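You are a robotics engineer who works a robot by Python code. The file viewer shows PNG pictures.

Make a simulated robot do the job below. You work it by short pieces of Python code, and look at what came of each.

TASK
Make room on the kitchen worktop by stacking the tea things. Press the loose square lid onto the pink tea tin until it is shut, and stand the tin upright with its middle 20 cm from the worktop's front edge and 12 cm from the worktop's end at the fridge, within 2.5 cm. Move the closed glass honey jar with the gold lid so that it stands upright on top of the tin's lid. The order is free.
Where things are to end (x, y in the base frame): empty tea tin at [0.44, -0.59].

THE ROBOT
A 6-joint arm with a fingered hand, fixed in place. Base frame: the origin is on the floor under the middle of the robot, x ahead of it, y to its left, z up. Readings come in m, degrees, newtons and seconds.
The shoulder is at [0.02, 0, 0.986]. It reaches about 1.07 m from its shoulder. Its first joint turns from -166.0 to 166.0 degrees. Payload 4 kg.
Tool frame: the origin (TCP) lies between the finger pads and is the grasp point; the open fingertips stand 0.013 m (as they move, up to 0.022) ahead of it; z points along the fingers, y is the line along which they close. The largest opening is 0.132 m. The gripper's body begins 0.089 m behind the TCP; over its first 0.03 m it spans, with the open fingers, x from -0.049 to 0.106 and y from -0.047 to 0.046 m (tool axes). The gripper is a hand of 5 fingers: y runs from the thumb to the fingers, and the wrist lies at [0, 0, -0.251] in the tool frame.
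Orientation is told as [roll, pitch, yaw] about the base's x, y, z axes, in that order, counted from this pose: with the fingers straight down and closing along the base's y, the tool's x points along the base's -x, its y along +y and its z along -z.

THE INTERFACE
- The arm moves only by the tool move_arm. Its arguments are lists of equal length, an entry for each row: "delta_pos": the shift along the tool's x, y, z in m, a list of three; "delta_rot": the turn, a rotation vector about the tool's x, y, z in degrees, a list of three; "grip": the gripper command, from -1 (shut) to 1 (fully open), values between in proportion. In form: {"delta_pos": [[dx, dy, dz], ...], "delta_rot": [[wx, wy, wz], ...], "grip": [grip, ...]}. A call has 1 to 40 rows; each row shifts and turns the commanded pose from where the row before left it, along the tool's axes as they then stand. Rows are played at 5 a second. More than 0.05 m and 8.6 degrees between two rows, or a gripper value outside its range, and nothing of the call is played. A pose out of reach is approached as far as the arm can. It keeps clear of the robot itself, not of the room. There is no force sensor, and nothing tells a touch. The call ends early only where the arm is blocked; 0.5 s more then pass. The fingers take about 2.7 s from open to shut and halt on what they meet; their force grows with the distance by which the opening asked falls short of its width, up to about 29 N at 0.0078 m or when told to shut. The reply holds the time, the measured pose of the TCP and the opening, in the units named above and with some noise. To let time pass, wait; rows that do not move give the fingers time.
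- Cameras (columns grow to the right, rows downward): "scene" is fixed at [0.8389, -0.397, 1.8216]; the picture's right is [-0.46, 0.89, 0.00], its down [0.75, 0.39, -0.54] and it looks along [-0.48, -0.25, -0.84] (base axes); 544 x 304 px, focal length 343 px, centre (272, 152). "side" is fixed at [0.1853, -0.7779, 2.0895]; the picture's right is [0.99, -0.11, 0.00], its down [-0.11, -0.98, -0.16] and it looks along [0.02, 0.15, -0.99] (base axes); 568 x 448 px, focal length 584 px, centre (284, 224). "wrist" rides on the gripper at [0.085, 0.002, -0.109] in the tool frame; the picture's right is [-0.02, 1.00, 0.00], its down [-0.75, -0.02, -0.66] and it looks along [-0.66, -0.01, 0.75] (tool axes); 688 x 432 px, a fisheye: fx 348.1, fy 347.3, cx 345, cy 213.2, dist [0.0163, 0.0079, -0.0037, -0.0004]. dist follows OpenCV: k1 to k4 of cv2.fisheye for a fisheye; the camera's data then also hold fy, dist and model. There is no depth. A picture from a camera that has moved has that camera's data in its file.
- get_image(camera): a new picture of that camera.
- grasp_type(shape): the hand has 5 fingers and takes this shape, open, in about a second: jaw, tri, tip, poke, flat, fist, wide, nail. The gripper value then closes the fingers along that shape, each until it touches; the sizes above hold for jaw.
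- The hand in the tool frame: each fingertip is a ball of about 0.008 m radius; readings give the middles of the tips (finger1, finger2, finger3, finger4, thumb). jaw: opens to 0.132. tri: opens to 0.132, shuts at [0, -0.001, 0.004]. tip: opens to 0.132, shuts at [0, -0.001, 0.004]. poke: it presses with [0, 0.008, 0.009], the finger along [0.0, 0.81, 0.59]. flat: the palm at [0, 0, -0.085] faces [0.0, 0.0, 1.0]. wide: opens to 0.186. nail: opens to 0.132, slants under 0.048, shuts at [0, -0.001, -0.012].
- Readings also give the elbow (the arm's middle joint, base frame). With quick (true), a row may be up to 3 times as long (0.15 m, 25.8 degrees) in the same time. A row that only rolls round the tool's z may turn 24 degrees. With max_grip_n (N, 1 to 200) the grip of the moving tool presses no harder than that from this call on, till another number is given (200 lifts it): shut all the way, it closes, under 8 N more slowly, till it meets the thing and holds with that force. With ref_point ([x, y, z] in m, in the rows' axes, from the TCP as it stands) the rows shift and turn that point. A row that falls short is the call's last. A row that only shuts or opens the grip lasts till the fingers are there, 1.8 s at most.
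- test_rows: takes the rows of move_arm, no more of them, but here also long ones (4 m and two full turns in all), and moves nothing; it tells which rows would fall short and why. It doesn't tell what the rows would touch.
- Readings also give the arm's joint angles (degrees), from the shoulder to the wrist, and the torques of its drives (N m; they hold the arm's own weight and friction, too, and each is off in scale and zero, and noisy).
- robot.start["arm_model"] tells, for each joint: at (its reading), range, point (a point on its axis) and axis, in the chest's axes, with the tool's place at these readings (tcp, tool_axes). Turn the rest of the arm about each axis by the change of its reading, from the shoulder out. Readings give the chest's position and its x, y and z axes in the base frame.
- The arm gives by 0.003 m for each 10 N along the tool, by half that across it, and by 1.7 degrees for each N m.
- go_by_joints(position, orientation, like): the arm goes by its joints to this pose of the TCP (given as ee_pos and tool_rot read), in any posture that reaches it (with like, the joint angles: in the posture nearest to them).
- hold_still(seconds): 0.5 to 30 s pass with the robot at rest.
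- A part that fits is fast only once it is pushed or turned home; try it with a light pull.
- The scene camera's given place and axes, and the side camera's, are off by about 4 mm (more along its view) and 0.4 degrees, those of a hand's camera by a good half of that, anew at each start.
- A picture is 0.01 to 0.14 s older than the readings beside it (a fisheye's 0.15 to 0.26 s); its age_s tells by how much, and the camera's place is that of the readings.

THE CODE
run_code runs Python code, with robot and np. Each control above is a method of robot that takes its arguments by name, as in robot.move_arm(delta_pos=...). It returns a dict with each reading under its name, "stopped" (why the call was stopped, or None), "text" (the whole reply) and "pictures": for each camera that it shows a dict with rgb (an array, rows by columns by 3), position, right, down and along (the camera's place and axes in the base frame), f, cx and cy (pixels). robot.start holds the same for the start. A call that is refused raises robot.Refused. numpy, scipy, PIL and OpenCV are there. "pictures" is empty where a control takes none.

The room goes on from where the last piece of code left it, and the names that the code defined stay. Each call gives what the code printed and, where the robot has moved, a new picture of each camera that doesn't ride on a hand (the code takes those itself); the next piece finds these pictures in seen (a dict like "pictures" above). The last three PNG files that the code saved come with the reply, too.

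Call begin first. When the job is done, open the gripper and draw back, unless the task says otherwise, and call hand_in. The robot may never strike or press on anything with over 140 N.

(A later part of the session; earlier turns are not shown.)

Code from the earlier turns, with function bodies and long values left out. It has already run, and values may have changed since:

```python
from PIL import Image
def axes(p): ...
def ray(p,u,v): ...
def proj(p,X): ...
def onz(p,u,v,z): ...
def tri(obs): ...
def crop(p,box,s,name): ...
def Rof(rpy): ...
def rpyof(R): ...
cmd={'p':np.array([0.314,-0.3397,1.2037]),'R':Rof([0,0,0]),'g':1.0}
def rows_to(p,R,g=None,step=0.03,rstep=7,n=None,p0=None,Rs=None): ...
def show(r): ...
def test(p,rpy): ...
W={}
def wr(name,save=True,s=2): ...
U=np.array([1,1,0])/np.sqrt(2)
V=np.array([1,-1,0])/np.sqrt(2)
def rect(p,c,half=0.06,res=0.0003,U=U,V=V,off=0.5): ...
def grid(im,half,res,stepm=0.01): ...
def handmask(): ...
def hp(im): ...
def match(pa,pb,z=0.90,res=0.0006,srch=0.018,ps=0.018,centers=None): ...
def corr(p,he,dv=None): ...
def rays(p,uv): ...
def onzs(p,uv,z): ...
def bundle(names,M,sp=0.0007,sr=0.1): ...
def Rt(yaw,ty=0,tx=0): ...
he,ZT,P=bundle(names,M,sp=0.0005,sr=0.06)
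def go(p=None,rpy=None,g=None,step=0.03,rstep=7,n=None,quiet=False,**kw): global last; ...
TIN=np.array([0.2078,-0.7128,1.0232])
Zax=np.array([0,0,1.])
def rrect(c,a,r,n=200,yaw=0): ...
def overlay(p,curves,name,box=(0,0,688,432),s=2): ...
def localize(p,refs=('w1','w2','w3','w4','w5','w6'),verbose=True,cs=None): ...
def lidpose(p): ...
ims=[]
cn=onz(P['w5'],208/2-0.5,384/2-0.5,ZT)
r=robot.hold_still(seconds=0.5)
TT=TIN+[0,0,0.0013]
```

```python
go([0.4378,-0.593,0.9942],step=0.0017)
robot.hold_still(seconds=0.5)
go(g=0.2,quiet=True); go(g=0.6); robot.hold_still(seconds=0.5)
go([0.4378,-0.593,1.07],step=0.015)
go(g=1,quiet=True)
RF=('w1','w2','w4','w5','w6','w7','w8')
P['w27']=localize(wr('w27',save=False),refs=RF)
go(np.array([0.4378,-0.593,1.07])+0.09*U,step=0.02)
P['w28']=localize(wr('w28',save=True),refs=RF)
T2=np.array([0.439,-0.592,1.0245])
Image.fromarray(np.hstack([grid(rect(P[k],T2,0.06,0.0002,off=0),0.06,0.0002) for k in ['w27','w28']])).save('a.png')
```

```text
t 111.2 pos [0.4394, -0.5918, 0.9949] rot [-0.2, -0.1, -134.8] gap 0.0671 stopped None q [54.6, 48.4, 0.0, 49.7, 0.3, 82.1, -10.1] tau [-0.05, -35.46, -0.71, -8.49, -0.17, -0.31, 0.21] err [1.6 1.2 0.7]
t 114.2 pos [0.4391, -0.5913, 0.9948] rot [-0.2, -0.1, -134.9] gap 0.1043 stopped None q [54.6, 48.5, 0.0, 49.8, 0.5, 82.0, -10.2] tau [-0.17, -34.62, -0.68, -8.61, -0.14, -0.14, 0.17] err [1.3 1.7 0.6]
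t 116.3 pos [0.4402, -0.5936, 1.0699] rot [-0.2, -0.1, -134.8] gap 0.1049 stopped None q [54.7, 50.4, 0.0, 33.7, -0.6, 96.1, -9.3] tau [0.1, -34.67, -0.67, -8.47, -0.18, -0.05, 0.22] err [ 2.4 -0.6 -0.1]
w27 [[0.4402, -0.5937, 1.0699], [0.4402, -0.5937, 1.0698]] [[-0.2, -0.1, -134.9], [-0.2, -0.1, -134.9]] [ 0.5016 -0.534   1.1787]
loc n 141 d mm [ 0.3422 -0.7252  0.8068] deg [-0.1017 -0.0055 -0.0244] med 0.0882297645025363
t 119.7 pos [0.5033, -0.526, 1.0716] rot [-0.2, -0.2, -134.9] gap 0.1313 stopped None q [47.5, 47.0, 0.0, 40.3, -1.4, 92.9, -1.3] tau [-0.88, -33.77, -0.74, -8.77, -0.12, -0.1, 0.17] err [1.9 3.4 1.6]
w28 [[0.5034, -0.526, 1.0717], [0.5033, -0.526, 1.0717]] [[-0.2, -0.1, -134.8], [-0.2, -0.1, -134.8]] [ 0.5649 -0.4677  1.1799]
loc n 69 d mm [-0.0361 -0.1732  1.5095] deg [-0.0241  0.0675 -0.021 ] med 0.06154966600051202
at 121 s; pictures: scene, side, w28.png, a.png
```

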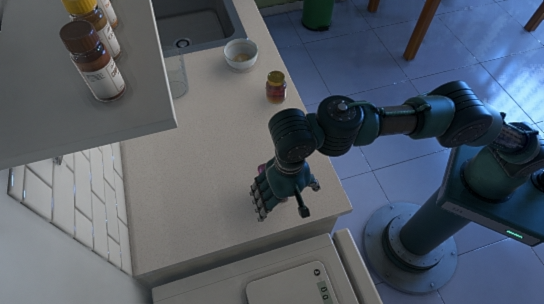

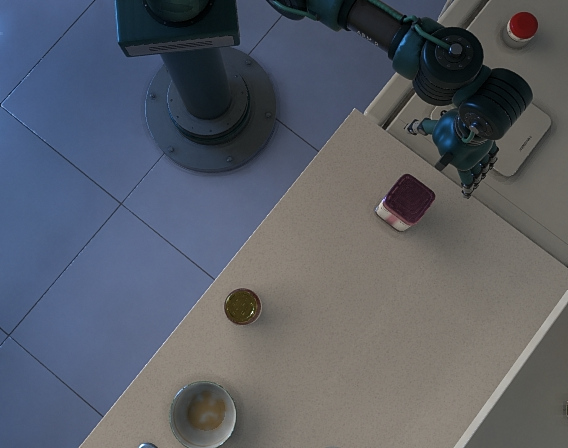

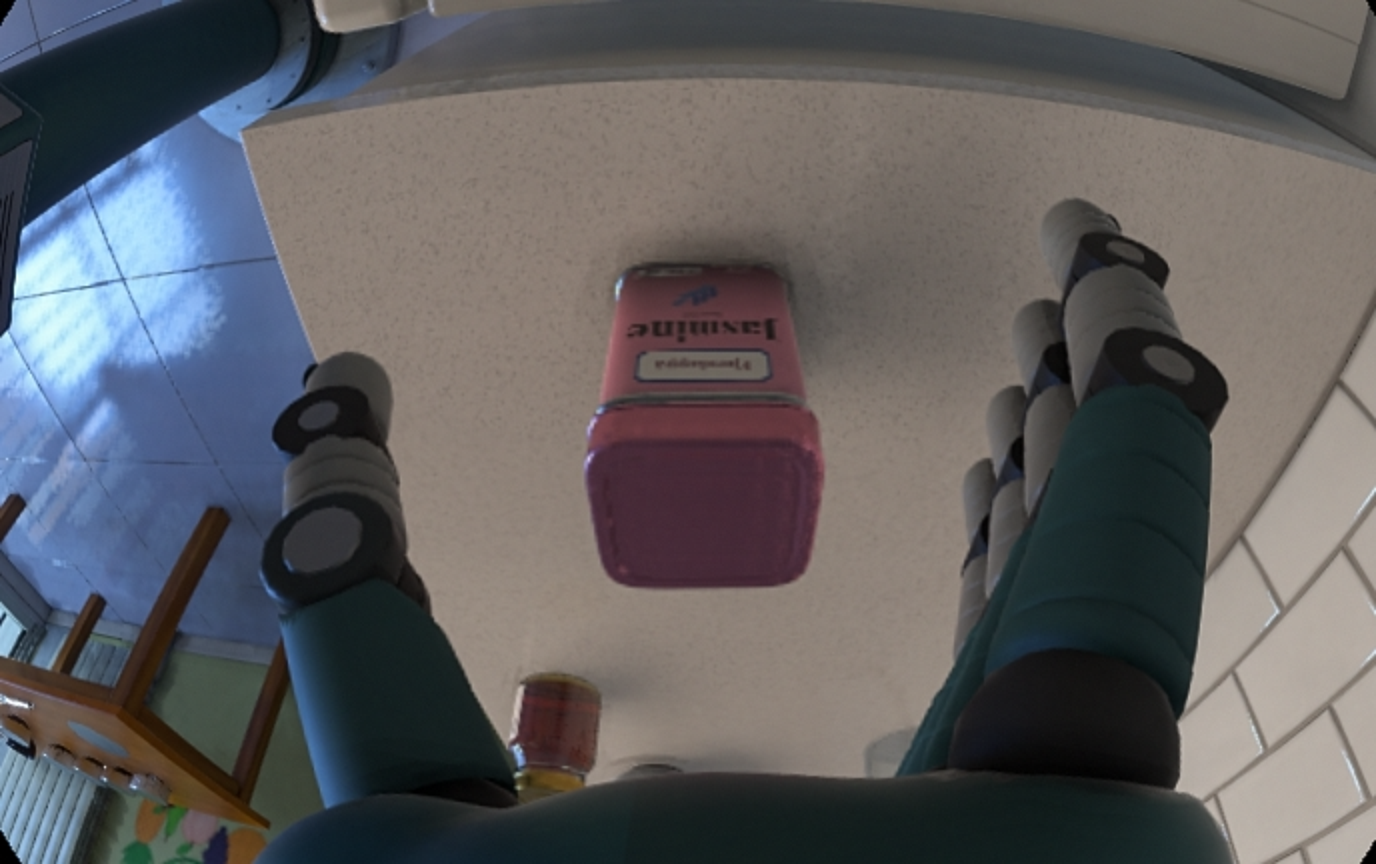

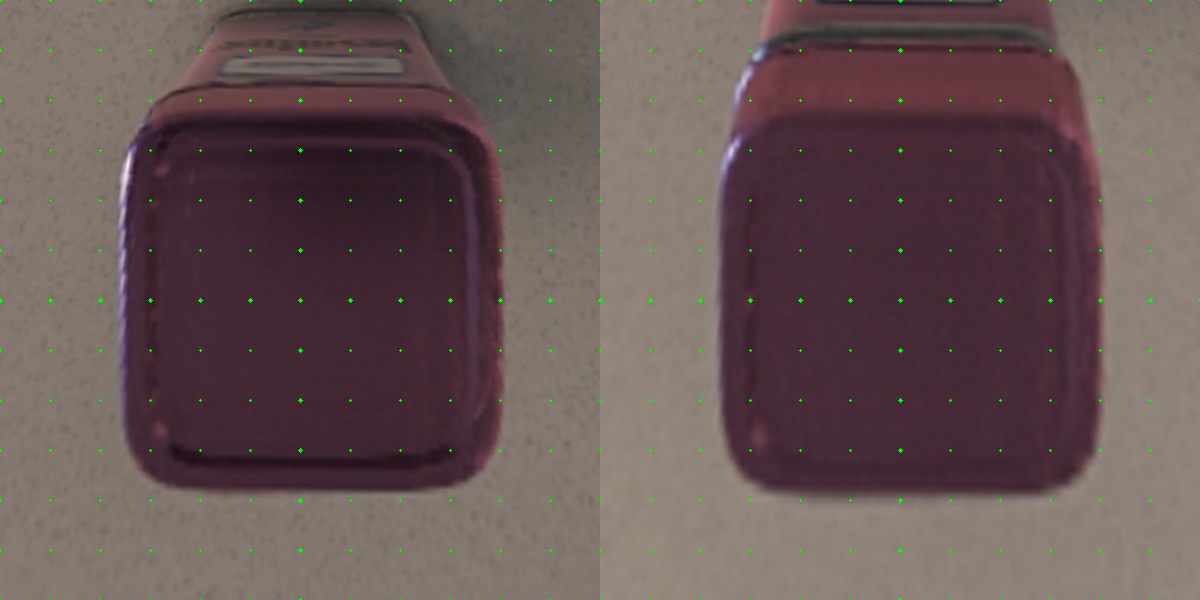

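```python
T2=T2+0.0023*V-0.0003*U; print(T2)
go([0.30,-0.60,1.09],step=0.03,quiet=True)
go([0.24,-0.63,1.0],step=0.02)
P['w29']=localize(wr('w29',save=True),refs=RF+('w3',))
go([0.20,-0.67,1.07],step=0.02,quiet=True)
go([0.112,-0.754,1.07],step=0.02)
P['w30']=localize(wr('w30',save=True),refs=RF+('w3',))
J=np.array([0.111,-0.754,1.017])
ims=[grid(rect(P[k],J,0.05,0.0002,off=0),0.05,0.0002) for k in ['w2','w3','w4','w30','w24','w1']]
Image.fromarray(np.vstack([np.hstack(ims[:3]),np.hstack(ims[3:])])).save('a.png')
```

```text
[ 0.4404 -0.5938  1.0245]
t 124.4 pos [0.242, -0.6285, 0.9999] rot [-0.2, -0.1, -134.9] gap 0.1313 stopped None q [70.5, 38.3, 0.0, 68.5, 0.3, 73.3, -25.9] tau [-0.6, -30.66, -0.63, -8.77, -0.05, -0.07, 0.13] err [ 2.   1.5 -0.1]
w29 [[0.2422, -0.6289, 1.0002], [0.2421, -0.6289, 1.0001]] [[-0.2, -0.1, -134.9], [-0.2, -0.1, -134.9]] [ 0.3035 -0.5697  1.11  ]
loc n 136 d mm [ 0.2048 -1.0184  0.2798] deg [-0.0034 -0.0594  0.0119] med 0.0615409608976748
would fall short: row 6, 7 (row 6: the arm is stretched; short by 0.01 m and 0.0 degrees; no clear posture reaches the last pose from here; it does with the tool turned by [-21.0, -21.0, 0.0] degrees about the base axes)
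fingertips at the last pose, as now bent (base frame): [[0.192, -0.78, 1.065], [0.175, -0.797, 1.064], [0.159, -0.814, 1.063], [0.142, -0.83, 1.063], [0.061, -0.699, 1.067]]
Traceback (most recent call last):
  File "code25", line 7, in <module>
    go([0.112,-0.754,1.07],step=0.02)
    ~~^^^^^^^^^^^^^^^^^^^^^^^^^^^^^^^
  File "code11", line 12, in go
    if 'every row is in reach' not in t: print(t); raise RuntimeError('reach')
                                                   ^^^^^^^^^^^^^^^^^^^^^^^^^^^
RuntimeError: reach
at 127 s; pictures: scene, side, w29.png
```

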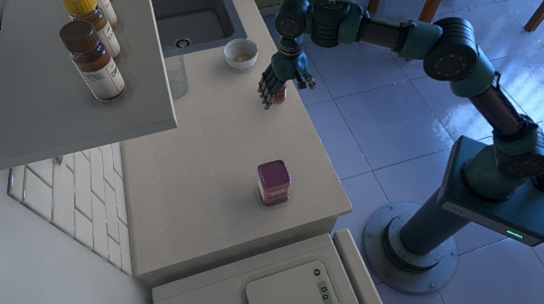

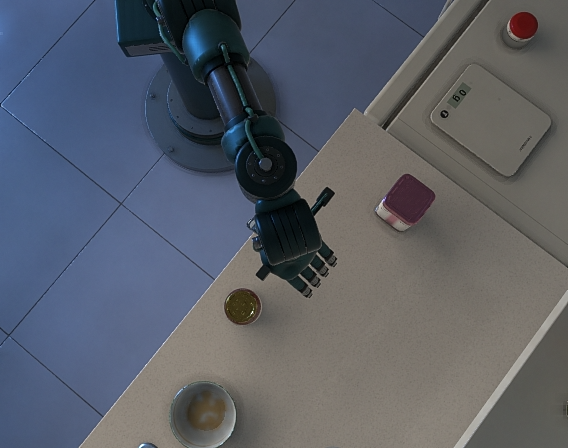

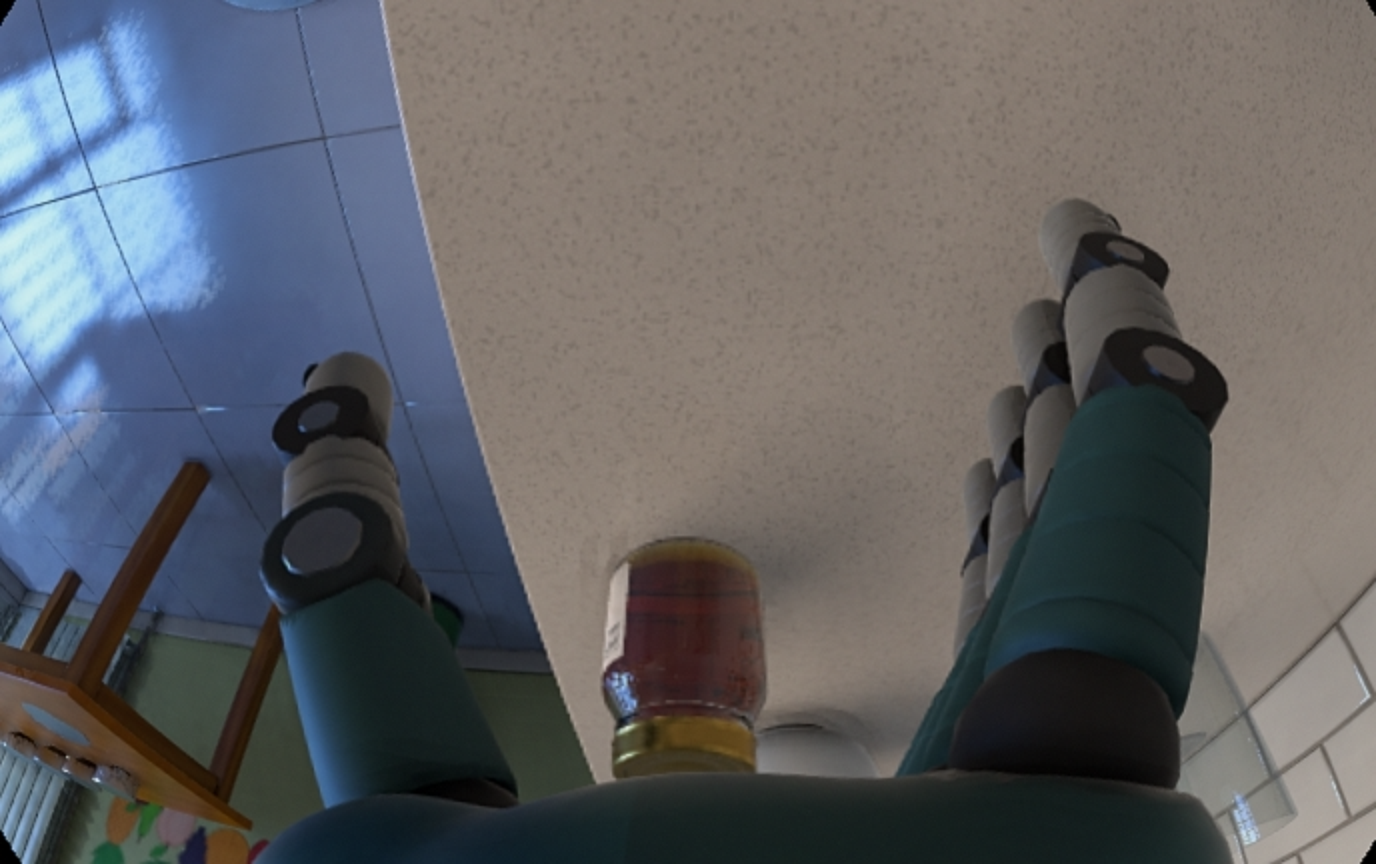

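```python
P['w30']=localize(wr('w30',save=False),refs=RF+('w3',))
J=np.array([0.111,-0.754,1.017])
ims=[grid(rect(P[k],J,0.05,0.0002,off=0),0.05,0.0002) for k in ['w2','w3','w4','w30','w24','w1']]
Image.fromarray(np.vstack([np.hstack(ims[:3]),np.hstack(ims[3:])])).save('a.png')
def side_rect(p,c,half=0.07,res=0.00025):
    d=np.array(c)-p['position']; d[2]=0; d/=np.linalg.norm(d); rgt=np.cross(d,Zax)
    return grid(rect(p,c,half,res,U=Zax,V=rgt,off=0),half,res)
Image.fromarray(np.hstack([side_rect(P[k],[J[0],J[1],0.97]) for k in ['w29','w30','w28']])).save('b.png')
def ok(p,R=None):
    t=robot.test_rows(**rows_to(np.array(p,float),cmd['R'] if R is None else R,n=4))['text']; return 'every row is in reach' in t
for nm,xy in [('jar',J[:2]),('tin',T2[:2])]:
    print(nm,[(z,ok([xy[0],xy[1],z])) for z in [0.97,1.0,1.02,1.04,1.06,1.09,1.11,1.13,1.15]])
```

```text
w30 [[0.2007, -0.6691, 1.0724], [0.2008, -0.669, 1.0724]] [[-0.2, -0.1, -134.9], [-0.2, -0.1, -134.9]] [ 0.2632 -0.6099  1.1804]
loc n 121 d mm [-0.216  -0.2941  0.1954] deg [ 0.0536 -0.0344  0.026 ] med 0.06353505987730126
jar [(0.97, True), (1.0, True), (1.02, True), (1.04, False), (1.06, False), (1.09, False), (1.11, False), (1.13, False), (1.15, False)]
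tin [(0.97, True), (1.0, True), (1.02, True), (1.04, True), (1.06, True), (1.09, True), (1.11, True), (1.13, False), (1.15, False)]
at 128 s; pictures: scene, side, a.png, b.png
```

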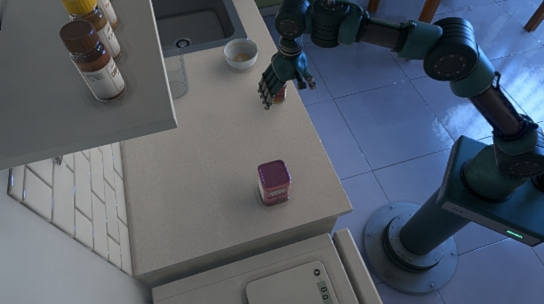

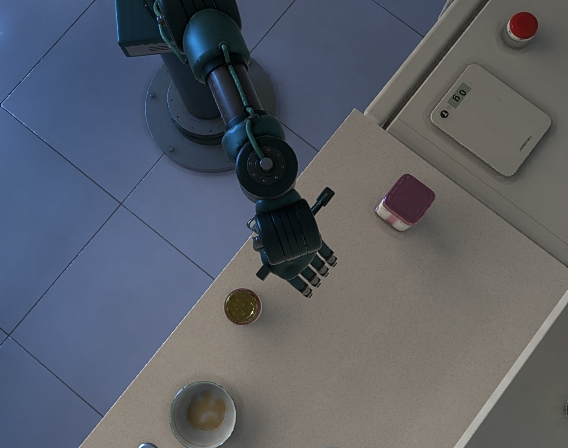

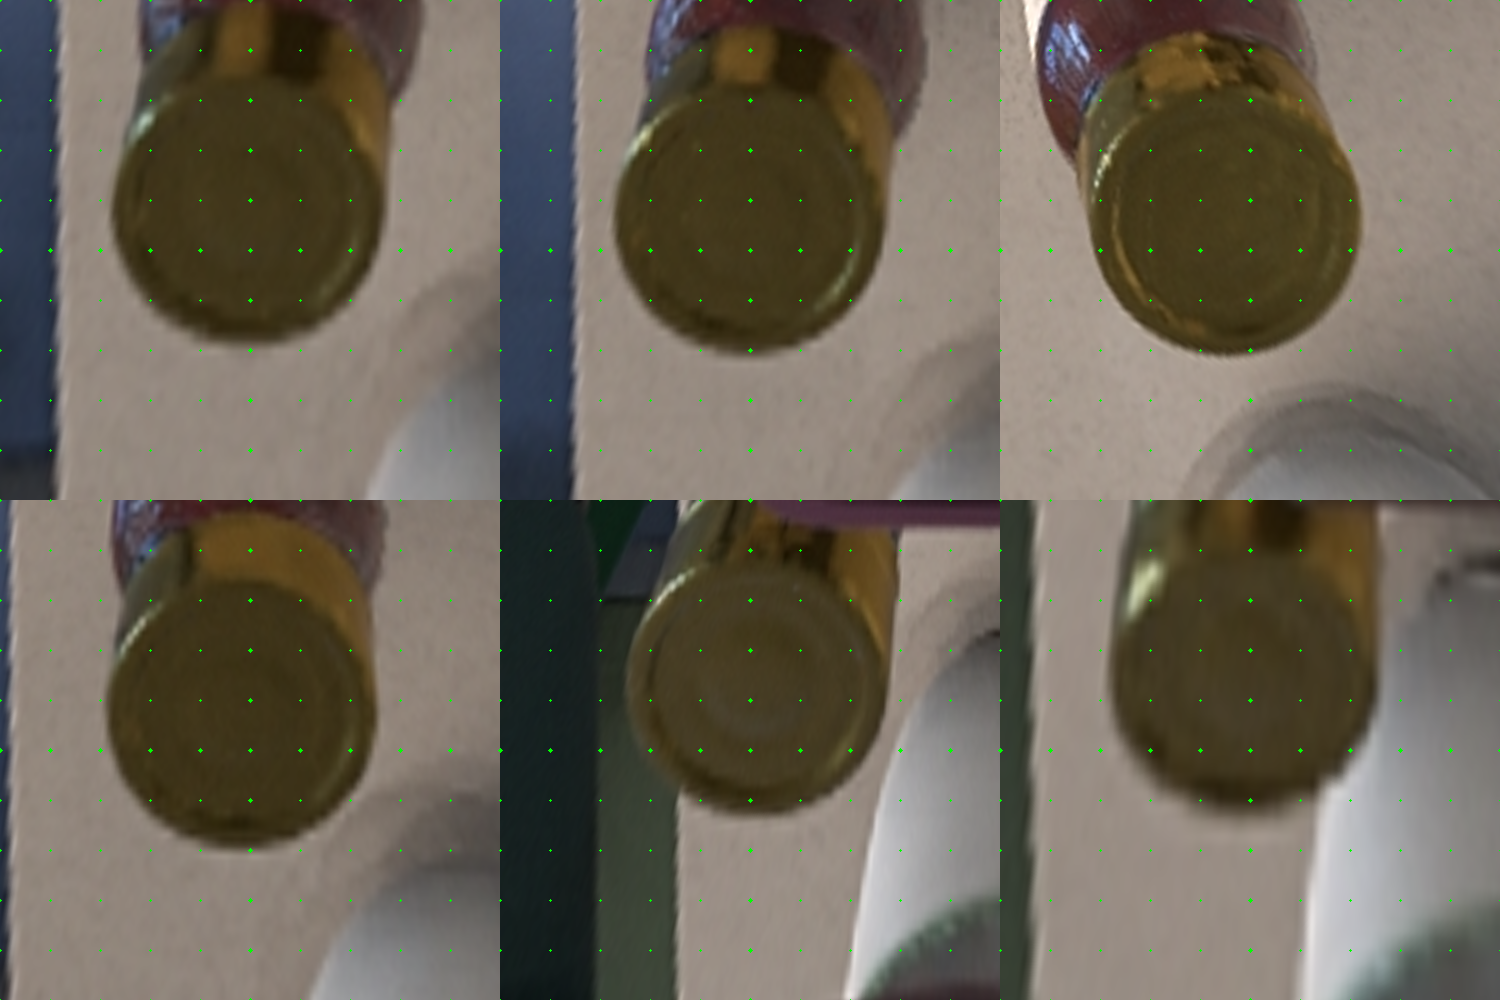

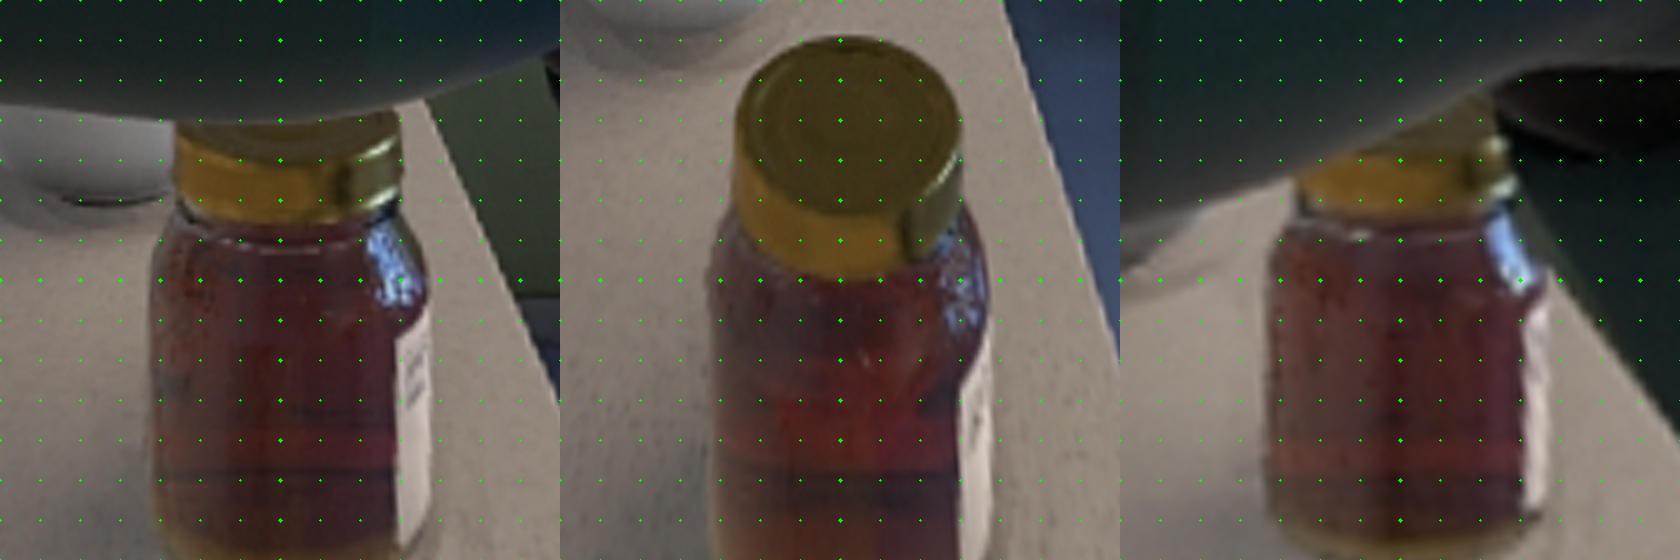

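```python
obs=[]
for k,u,v in [('w2',8.0,-0.6),('w3',6.4,-0.2),('w4',5.8,-4.8),('w30',7.2,-1.6),('w24',12.8,1.4)]:
    q=proj(P[k],J+U*u/1000+V*v/1000)[0]; obs.append((P[k],q[0],q[1]))
JT,res=tri(obs); print(JT,res)
def circ(c,r,n=60):
    t=np.linspace(0,2*np.pi,n,endpoint=False); return np.array(c)+np.stack([r*np.cos(t),r*np.sin(t),0*t],1)
def jarcurves(JT):
    b=JT-[0,0,JT[2]-ZT]*np.ones(3)
    return [(circ(JT,0.028),(0,255,0)),(circ(b+[0,0,0.065],0.034),(0,255,255)),(circ(b+[0,0,0.004],0.034),(255,255,0))]
a=overlay(P['w29'],jarcurves(JT),None,box=(270,250,420,400),s=5); b=overlay(P['w4'],jarcurves(JT),None,box=(30,5,180,155),s=5)
Image.fromarray(np.hstack([a,b])).save('a.png')
print(cmd['p'])
for z in [1.11,1.115,1.12,1.125]: print(z,ok([T2[0],T2[1],z]))
for s in [0.05,0.1,0.14]: print(s,ok(np.array([T2[0],T2[1],1.08])+s*U),ok(np.array([T2[0],T2[1],1.10])-s*U),ok(np.array([T2[0],T2[1],1.10])+s*U))
```

```text
[ 0.1082 -0.7538  1.0096] [0.0002, 0.0001, 0.0001, 0.0002, 0.0001]
[ 0.2  -0.67  1.07]
1.11 True
1.115 False
1.12 False
1.125 False
0.05 True False True
0.1 True False True
0.14 True False True
at 128 s; pictures: scene, side, a.png
```

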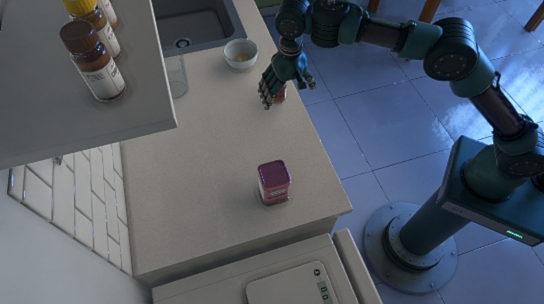

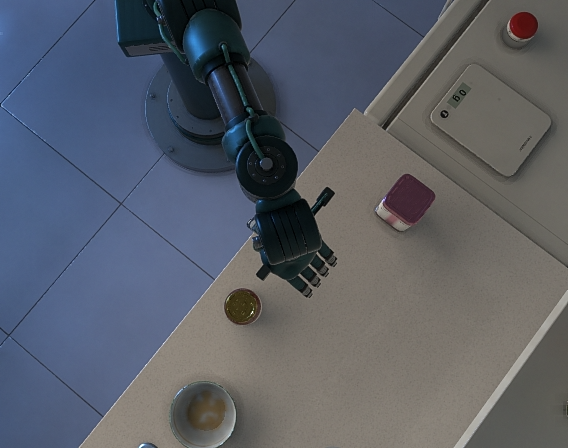

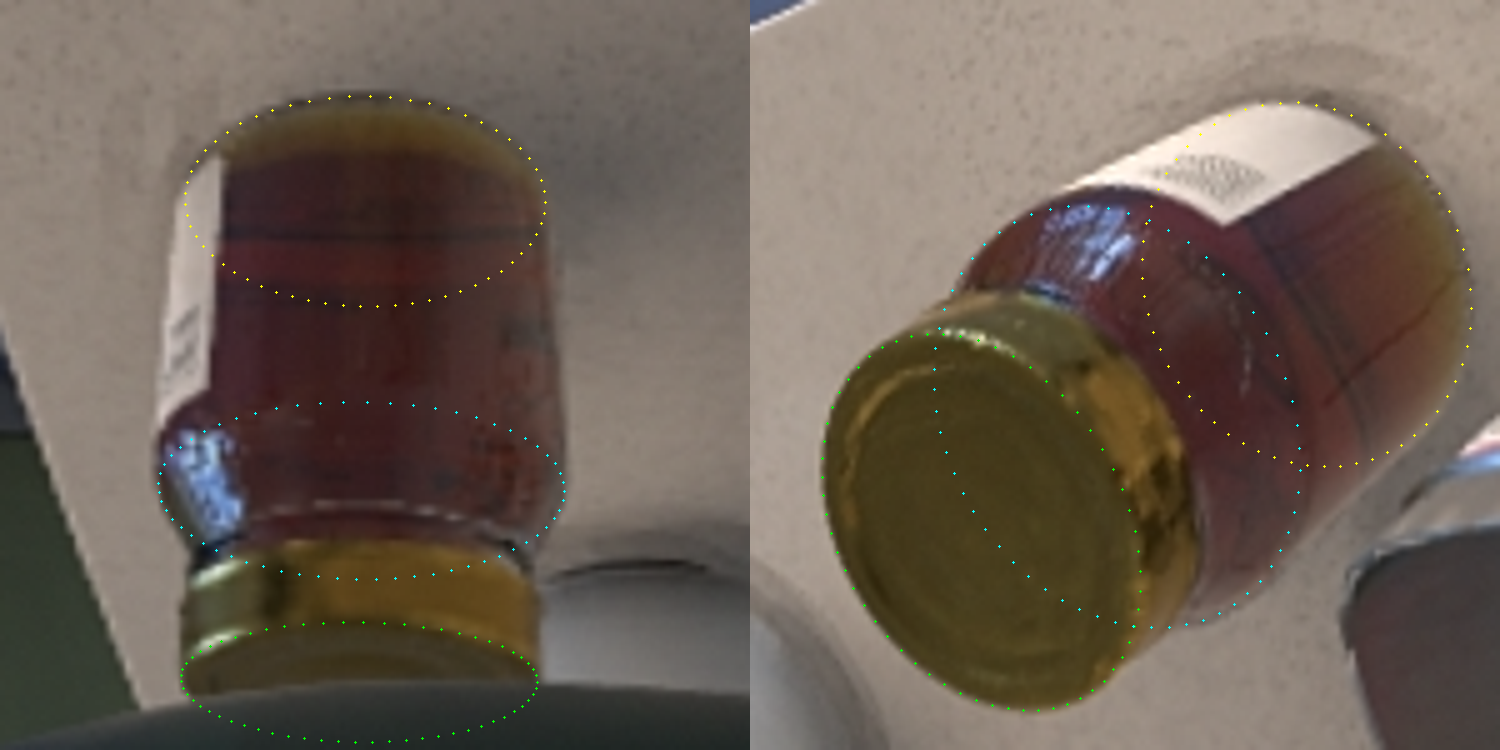

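```python
OFF=np.array([0.0008,0.0012,0])
JG=np.array([JT[0],JT[1],0.963])-OFF
go(JG+0.12*U+[0,0,0.04],step=0.02,quiet=True)
go(JG+[0,0,0.035],step=0.015)
go(JG,step=0.008)
P['w31']=localize(wr('w31',save=False),refs=RF+('w3','w29','w30'))
overlay(P['w31'],jarcurves(JT),'a.png')
def tcp_from(p):  # TCP implied by the registered camera
    return p['position']-cmd['R']@CT
CT=np.mean([W[k]['cmd']['R'].T@(corr(W[k],he)['position']-W[k]['ee']) for k in W if k.startswith('w2') and 'ee' in W[k]],0); print(CT)
d=tcp_from(P['w31'])-JT; print(d@U,d@V,d[2])
```

```text
t 131.4 pos [0.108, -0.7536, 0.9968] rot [-0.3, 0.2, -134.8] gap 0.1313 stopped None q [83.5, 56.9, 0.0, 31.7, -1.6, 91.5, -37.0] tau [-0.55, -37.11, -0.64, -8.68, -0.01, -0.04, 0.15] err [ 0.6  1.4 -1.2]
t 132.7 pos [0.11, -0.7528, 0.9614] rot [-0.3, 0.1, -134.8] gap 0.1313 stopped None q [82.9, 56.0, 0.0, 39.4, 1.9, 84.7, -39.9] tau [-0.29, -37.21, -0.69, -8.28, -0.19, -0.19, 0.23] err [ 2.6  2.2 -1.6]
w31 [[0.1099, -0.7528, 0.9615], [0.1099, -0.7528, 0.9616]] [[-0.3, 0.1, -134.9], [-0.3, 0.1, -134.9]] [ 0.1713 -0.6945  1.0711]
loc n 31 d mm [ 0.7098  0.1426 -0.2008] deg [ 0.0154 -0.0261  0.0622] med 0.06611054810617735
[ 0.0857  0.0022 -0.107 ]
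0.0024585138863536513 0.0008551880503741542 -0.04787119952761687
at 134 s; pictures: scene, side, a.png
```

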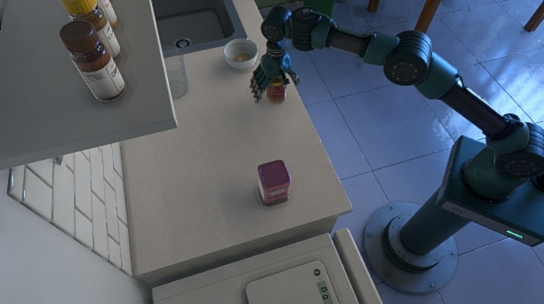

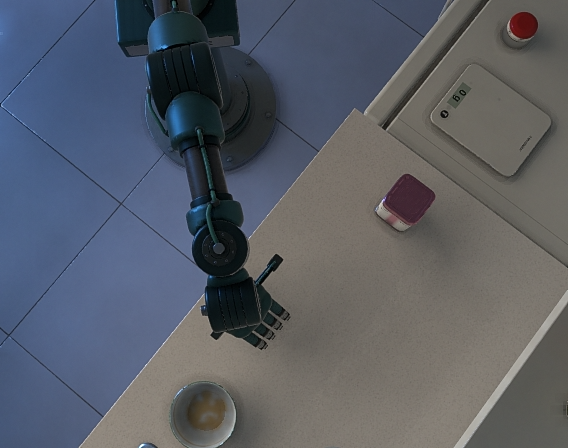

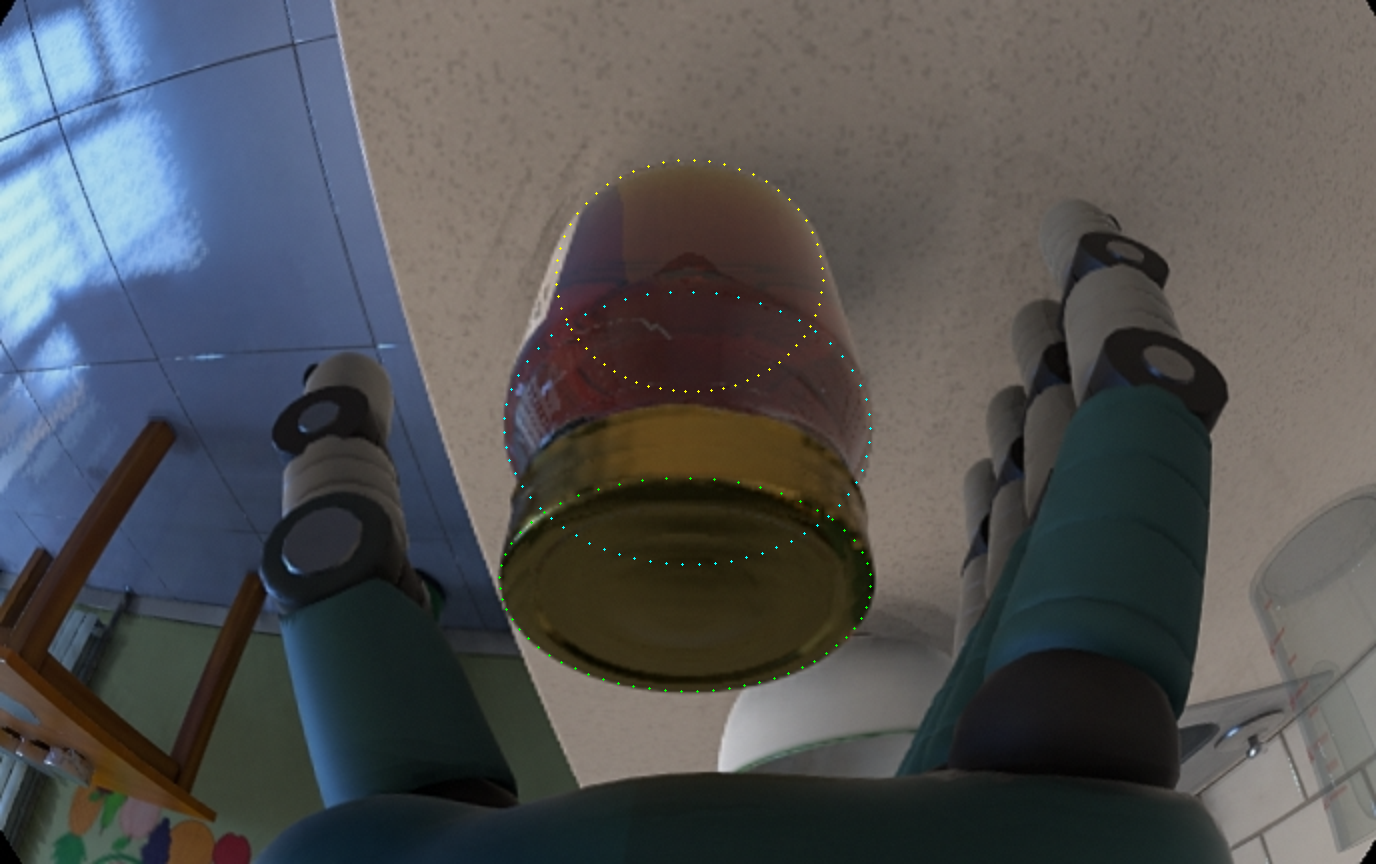

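```python
go(cmd['p']-0.0022*U-0.0005*V,step=0.002)
go(g=0.2,max_grip_n=6,quiet=True); go(g=-1,max_grip_n=6,quiet=True); r=robot.hold_still(seconds=1.0); print(r['finger_gap'],r['fingertips'])
go(g=-1,max_grip_n=24); r=robot.hold_still(seconds=0.5); print(r['finger_gap'],r['fingertips'])
RJ=RF+('w3','w29','w30')
P['w32']=localize(wr('w32',save=False),refs=RJ)
overlay(P['w32'],jarcurves(JT),'a.png')
pj0=cmd['p'].copy()
go(cmd['p']+[0,0,0.012],step=0.003)
P['w33']=localize(wr('w33',save=False),refs=RJ); print(W['w33']['reads'][-1]['joint torques'],W['w33']['reads'][-1]['finger_gap'])
overlay(P['w33'],jarcurves(JT),'b.png');
```

```text
t 134.5 pos [0.1094, -0.7543, 0.963] rot [-0.3, 0.1, -134.9] gap 0.1313 stopped None q [83.0, 56.4, 0.0, 38.3, 2.0, 85.4, -40.1] tau [0.06, -37.11, -0.59, -8.82, -0.03, -0.05, 0.13] err [3.9 1.9 0. ]
0.0551 [[0.0352, 0.0174, 0.0065], [0.0121, 0.0386, 0.0055], [-0.0116, 0.0375, 0.0049], [-0.0351, 0.0206, 0.0048], [0.0001, -0.0456, 0.0024]]
t 139.8 pos [0.1097, -0.7542, 0.9631] rot [-0.3, 0.1, -134.9] gap 0.0537 stopped None q [83.1, 56.4, 0.0, 38.3, 1.5, 85.4, -39.7] tau [1.43, -36.26, -0.72, -8.46, -0.04, -0.06, 0.2] err [4.2 2.  0.1]
0.0503 [[0.0356, 0.0098, 0.0064], [0.0129, 0.0341, 0.0051], [-0.0123, 0.0347, 0.0055], [-0.035, 0.0183, 0.0049], [0.0009, -0.0437, 0.0037]]
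w32 [[0.1087, -0.7536, 0.9616], [0.1087, -0.7536, 0.9616]] [[-0.2, -0.1, -134.8], [-0.2, -0.1, -134.9]] [ 0.1693 -0.6959  1.0706]
loc n 27 d mm [0.6977 0.1661 0.6212] deg [-0.0134 -0.0516  0.1206] med 0.0934480169124236
t 142.5 pos [0.108, -0.7541, 0.9742] rot [-0.2, 0.0, -134.9] gap 0.0497 stopped None q [83.0, 56.4, 0.0, 36.5, 2.9, 87.2, -41.0] tau [-0.41, -40.36, -0.64, -10.09, -0.02, -0.12, 0.14] err [ 2.5  2.1 -0.8]
w33 [[0.1081, -0.754, 0.9738], [0.1081, -0.754, 0.9739]] [[-0.2, 0.0, -134.9], [-0.2, 0.0, -134.9]] [ 0.1695 -0.6963  1.0836]
loc n 25 d mm [ 0.1112  0.668  -0.0074] deg [-0.0098 -0.0122  0.0603] med 0.06294058137118977
[-0.15, -40.83, -0.67, -10.34, -0.1, -0.09, 0.19] 0.0497
at 143 s; pictures: scene, side, a.png, b.png
```

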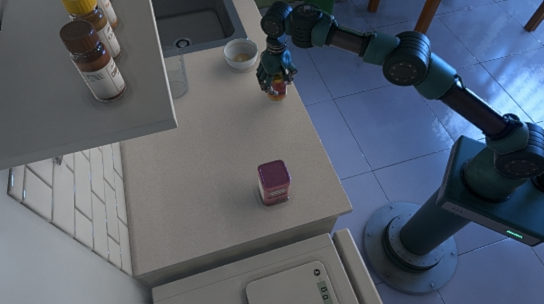

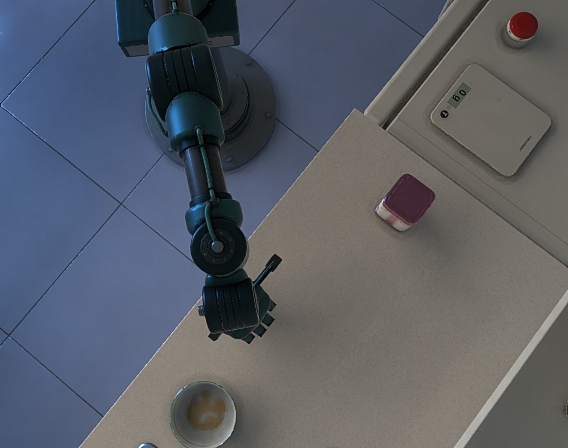

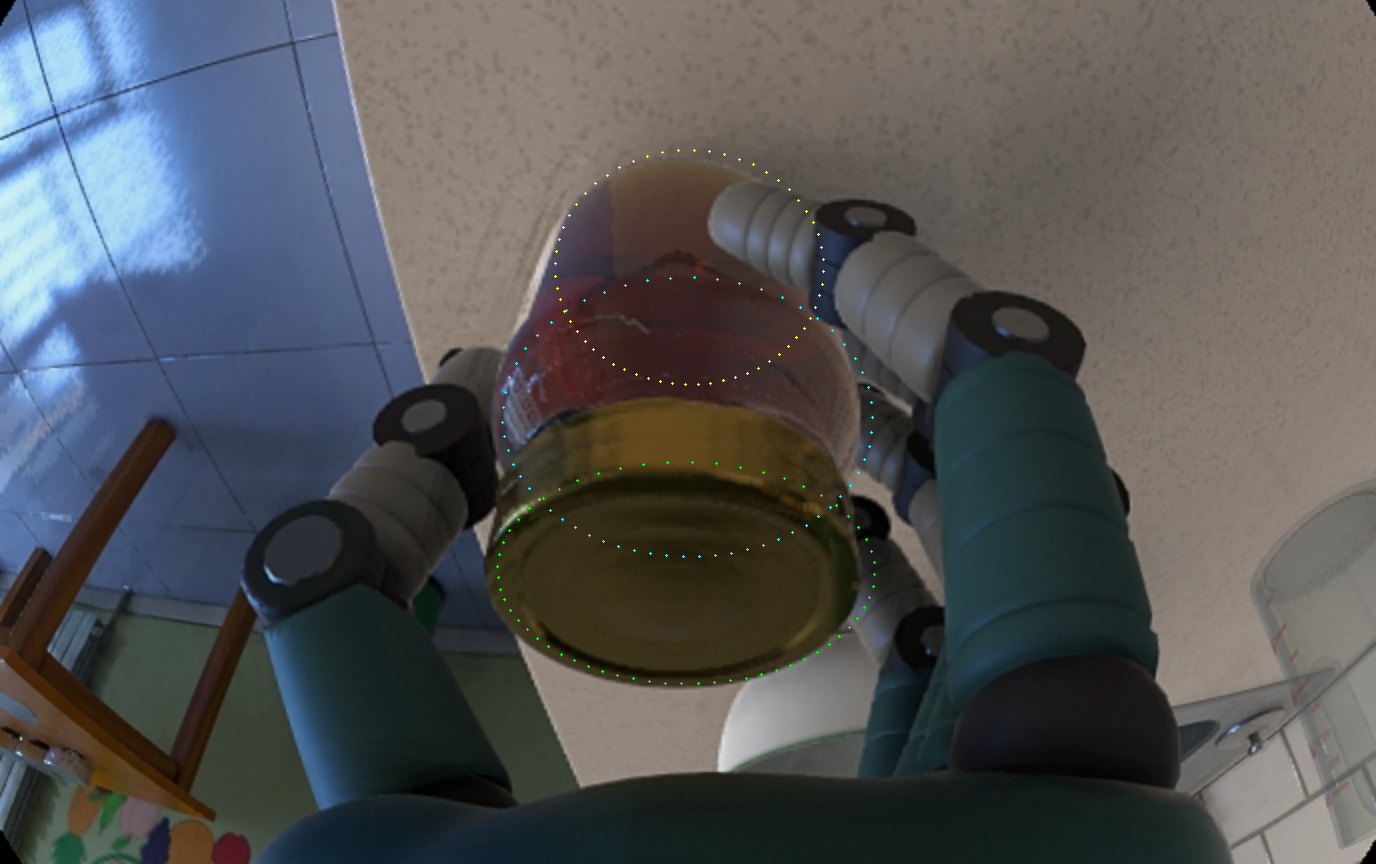

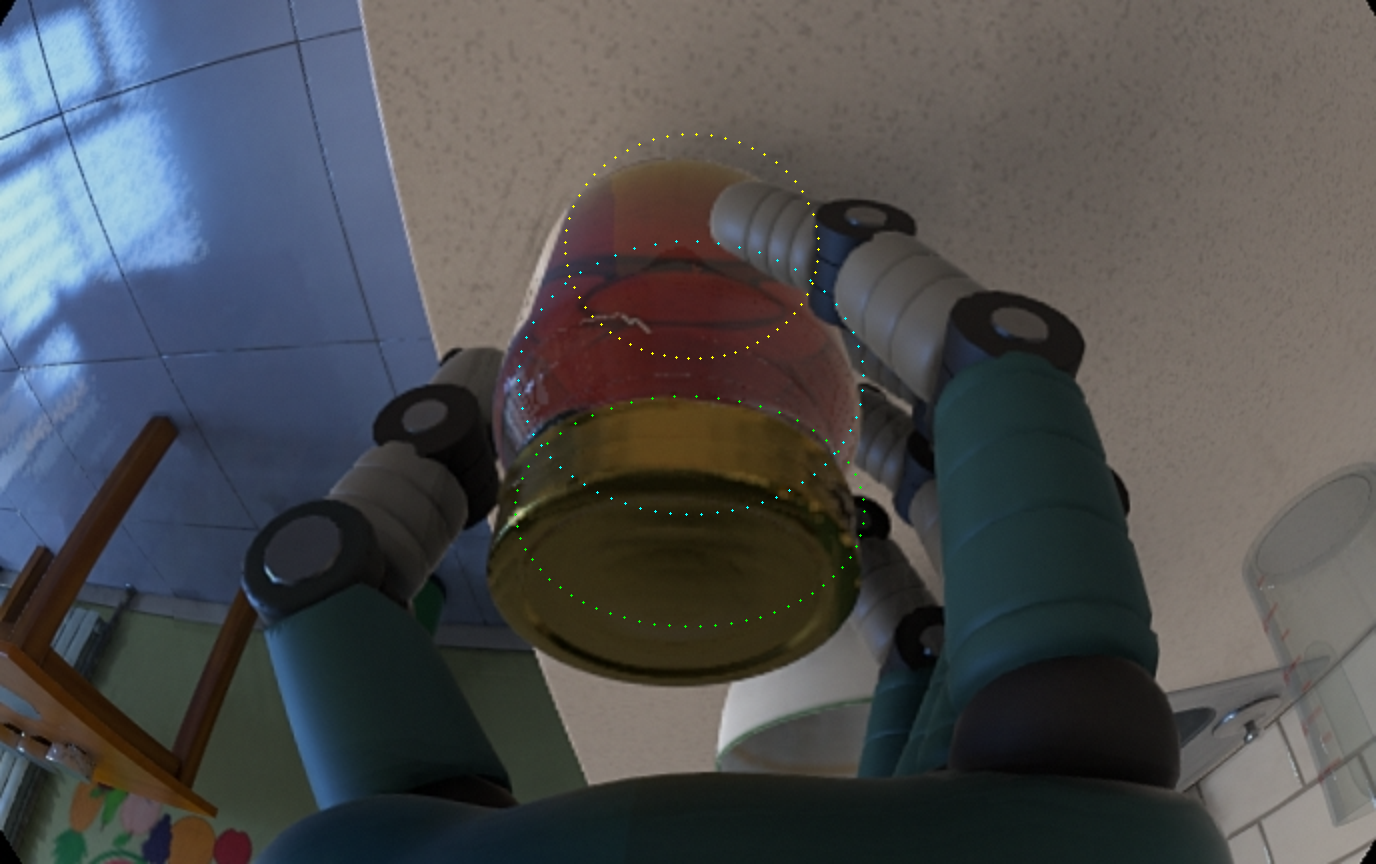

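```python
JTh=JT-0.0022*V-0.002*U
Jc=axes(P['w32'])@(JTh-[0,0,JT[2]-ZT]*np.ones(3)-P['w32']['position'])
def jarpose(p):
    X=p['position']+axes(p).T@Jc; d=X-T2
    print('jar bottom rel lid top: U %.2f V %.2f Z %.2f mm'%(d@U*1000,d@V*1000,d[2]*1000)); return d
go(cmd['p']+[0,0,0.012],step=0.006,quiet=True)
go([0.27,-0.61,0.99],step=0.012)
wr('w34',save=False); print(W['w34']['reads'][-1]['fingertips'])
go([0.28,-0.60,1.093],step=0.012)
P['w35']=localize(wr('w35',save=False),refs=RJ+('w27','w28')); print(W['w35']['reads'][-1]['fingertips']); jarpose(P['w35'])
Image.fromarray(np.hstack([overlay(W[k],[],None,box=(200,50,490,370),s=2) for k in ['w33','w34','w35']])).save('a.png')
```

```text
t 148.3 pos [0.2728, -0.6079, 0.9896] rot [-0.2, -0.1, -134.9] gap 0.0494 stopped None q [67.3, 37.4, 0.0, 72.1, 0.4, 70.7, -22.8] tau [0.4, -33.49, -0.69, -10.44, -0.13, -0.03, 0.21] err [ 2.8  2.1 -0.4]
w34 [[0.2727, -0.6081, 0.9895], [0.2726, -0.6081, 0.9895]] [[-0.2, 0.0, -134.9], [-0.2, 0.0, -134.9]] [ 0.3347 -0.5497  1.0984]
[[0.0356, 0.0102, 0.007], [0.0129, 0.0341, 0.0051], [-0.0123, 0.0347, 0.0055], [-0.035, 0.0183, 0.0049], [0.0009, -0.0437, 0.0037]]
t 151.5 pos [0.2832, -0.5983, 1.0945] rot [-0.2, 0.0, -134.8] gap 0.0495 stopped None q [66.0, 35.1, 0.0, 59.6, 1.2, 85.5, -22.4] tau [-0.34, -32.74, -0.65, -10.13, -0.05, -0.17, 0.15] err [3.2 1.7 1.5]
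w35 [[0.2831, -0.5984, 1.094], [0.2828, -0.5979, 1.0946]] [[-0.2, 0.0, -134.9], [-0.2, 0.0, -134.9]] [ 0.3442 -0.5392  1.2026]
loc n 95 d mm [ 0.9123 -0.1531  0.6006] deg [0.1234 0.0267 0.0096] med 0.08253175807237692
[[0.0356, 0.0102, 0.007], [0.0129, 0.0341, 0.0051], [-0.0123, 0.0347, 0.0055], [-0.035, 0.0183, 0.0049], [0.0009, -0.0437, 0.0037]]
jar bottom rel lid top: U -115.65 V -110.85 Z 17.94 mm
at 153 s; pictures: scene, side, a.png
```

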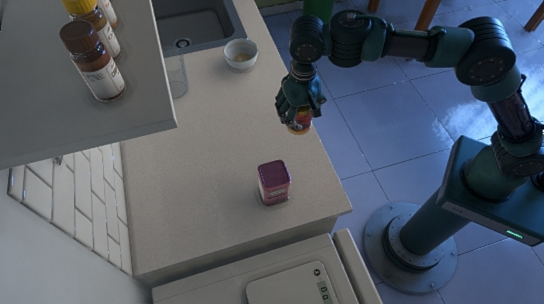

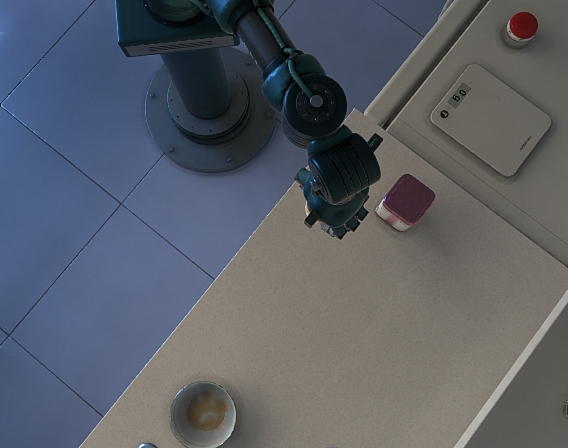

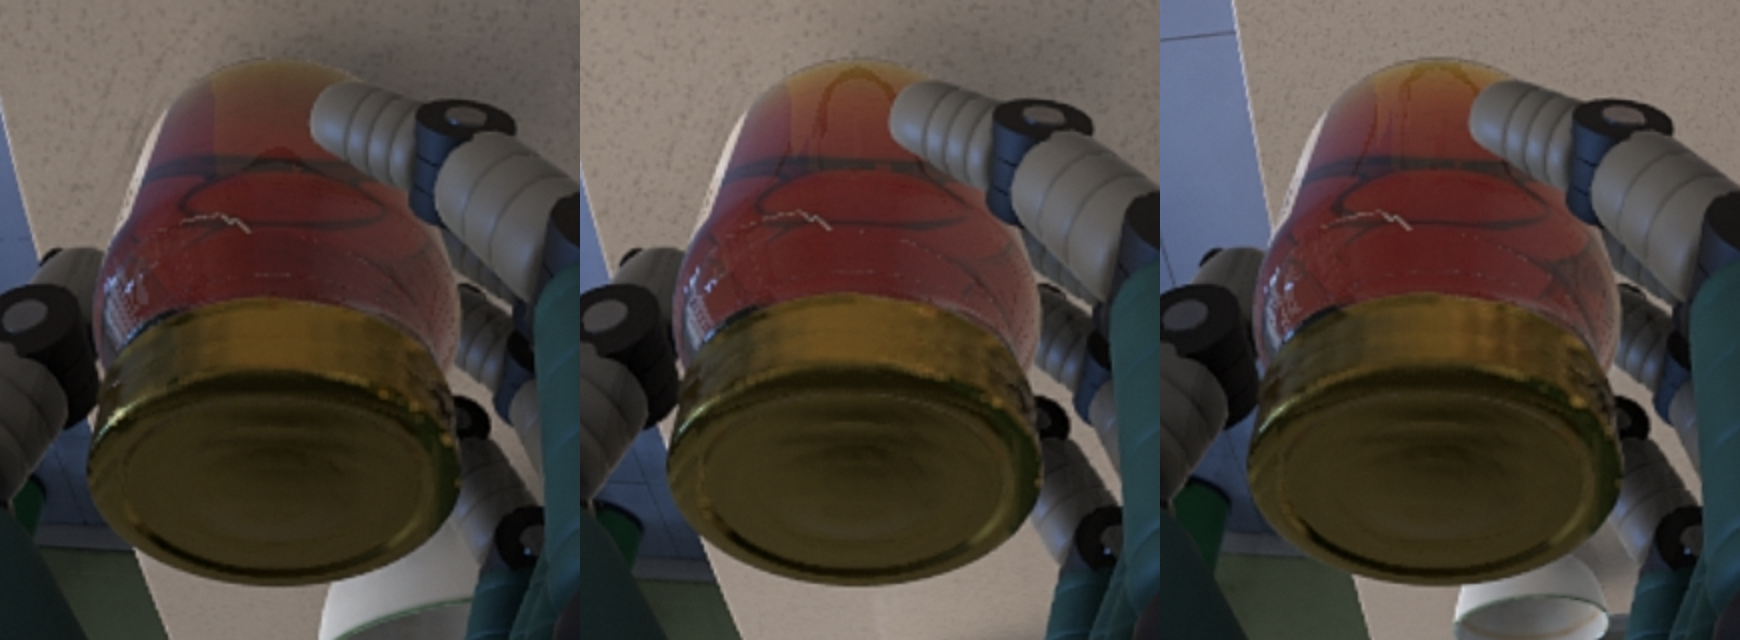

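```python
d=jarpose(P['w35'])
tgt=cmd['p']-d*[1,1,0]
go(tgt-0.06*V,step=0.012,quiet=True)
go(tgt+[0,0,-0.004],step=0.008)
RT=RF+('w27','w28')
P['w36']=localize(wr('w36',save=False),refs=RT); d=jarpose(P['w36'])
X=T2+d
overlay(P['w36'],[(rrect(T2,0.0378,0.012,100),(0,255,0)),(circ(X+[0,0,0.004],0.034),(255,255,0)),(circ(X+[0,0,0.099],0.028),(0,255,255))],'a.png')
crop(robot.get_image(camera='scene')['pictures']['scene'],(230,120,320,215),9,'b.png');
```

```text
jar bottom rel lid top: U -115.65 V -110.85 Z 17.94 mm
t 157.4 pos [0.445, -0.5958, 1.0887] rot [-0.2, 0.0, -134.8] gap 0.0494 stopped None q [54.6, 54.5, 0.0, 21.9, -0.2, 103.7, -9.6] tau [-0.12, -39.84, -0.65, -9.5, -0.1, -0.16, 0.17] err [ 4.8  0.8 -0.3]
w36 [[0.4449, -0.5957, 1.0885], [0.4449, -0.5957, 1.0885]] [[-0.2, 0.0, -134.9], [-0.2, 0.0, -134.9]] [ 0.5051 -0.538   1.197 ]
loc n 92 d mm [-0.1613  0.0074  0.9387] deg [-0.0762  0.0746  0.0015] med 0.06811540916402732
jar bottom rel lid top: U -1.47 V 1.16 Z 12.56 mm
at 158 s; pictures: scene, side, a.png, b.png
```

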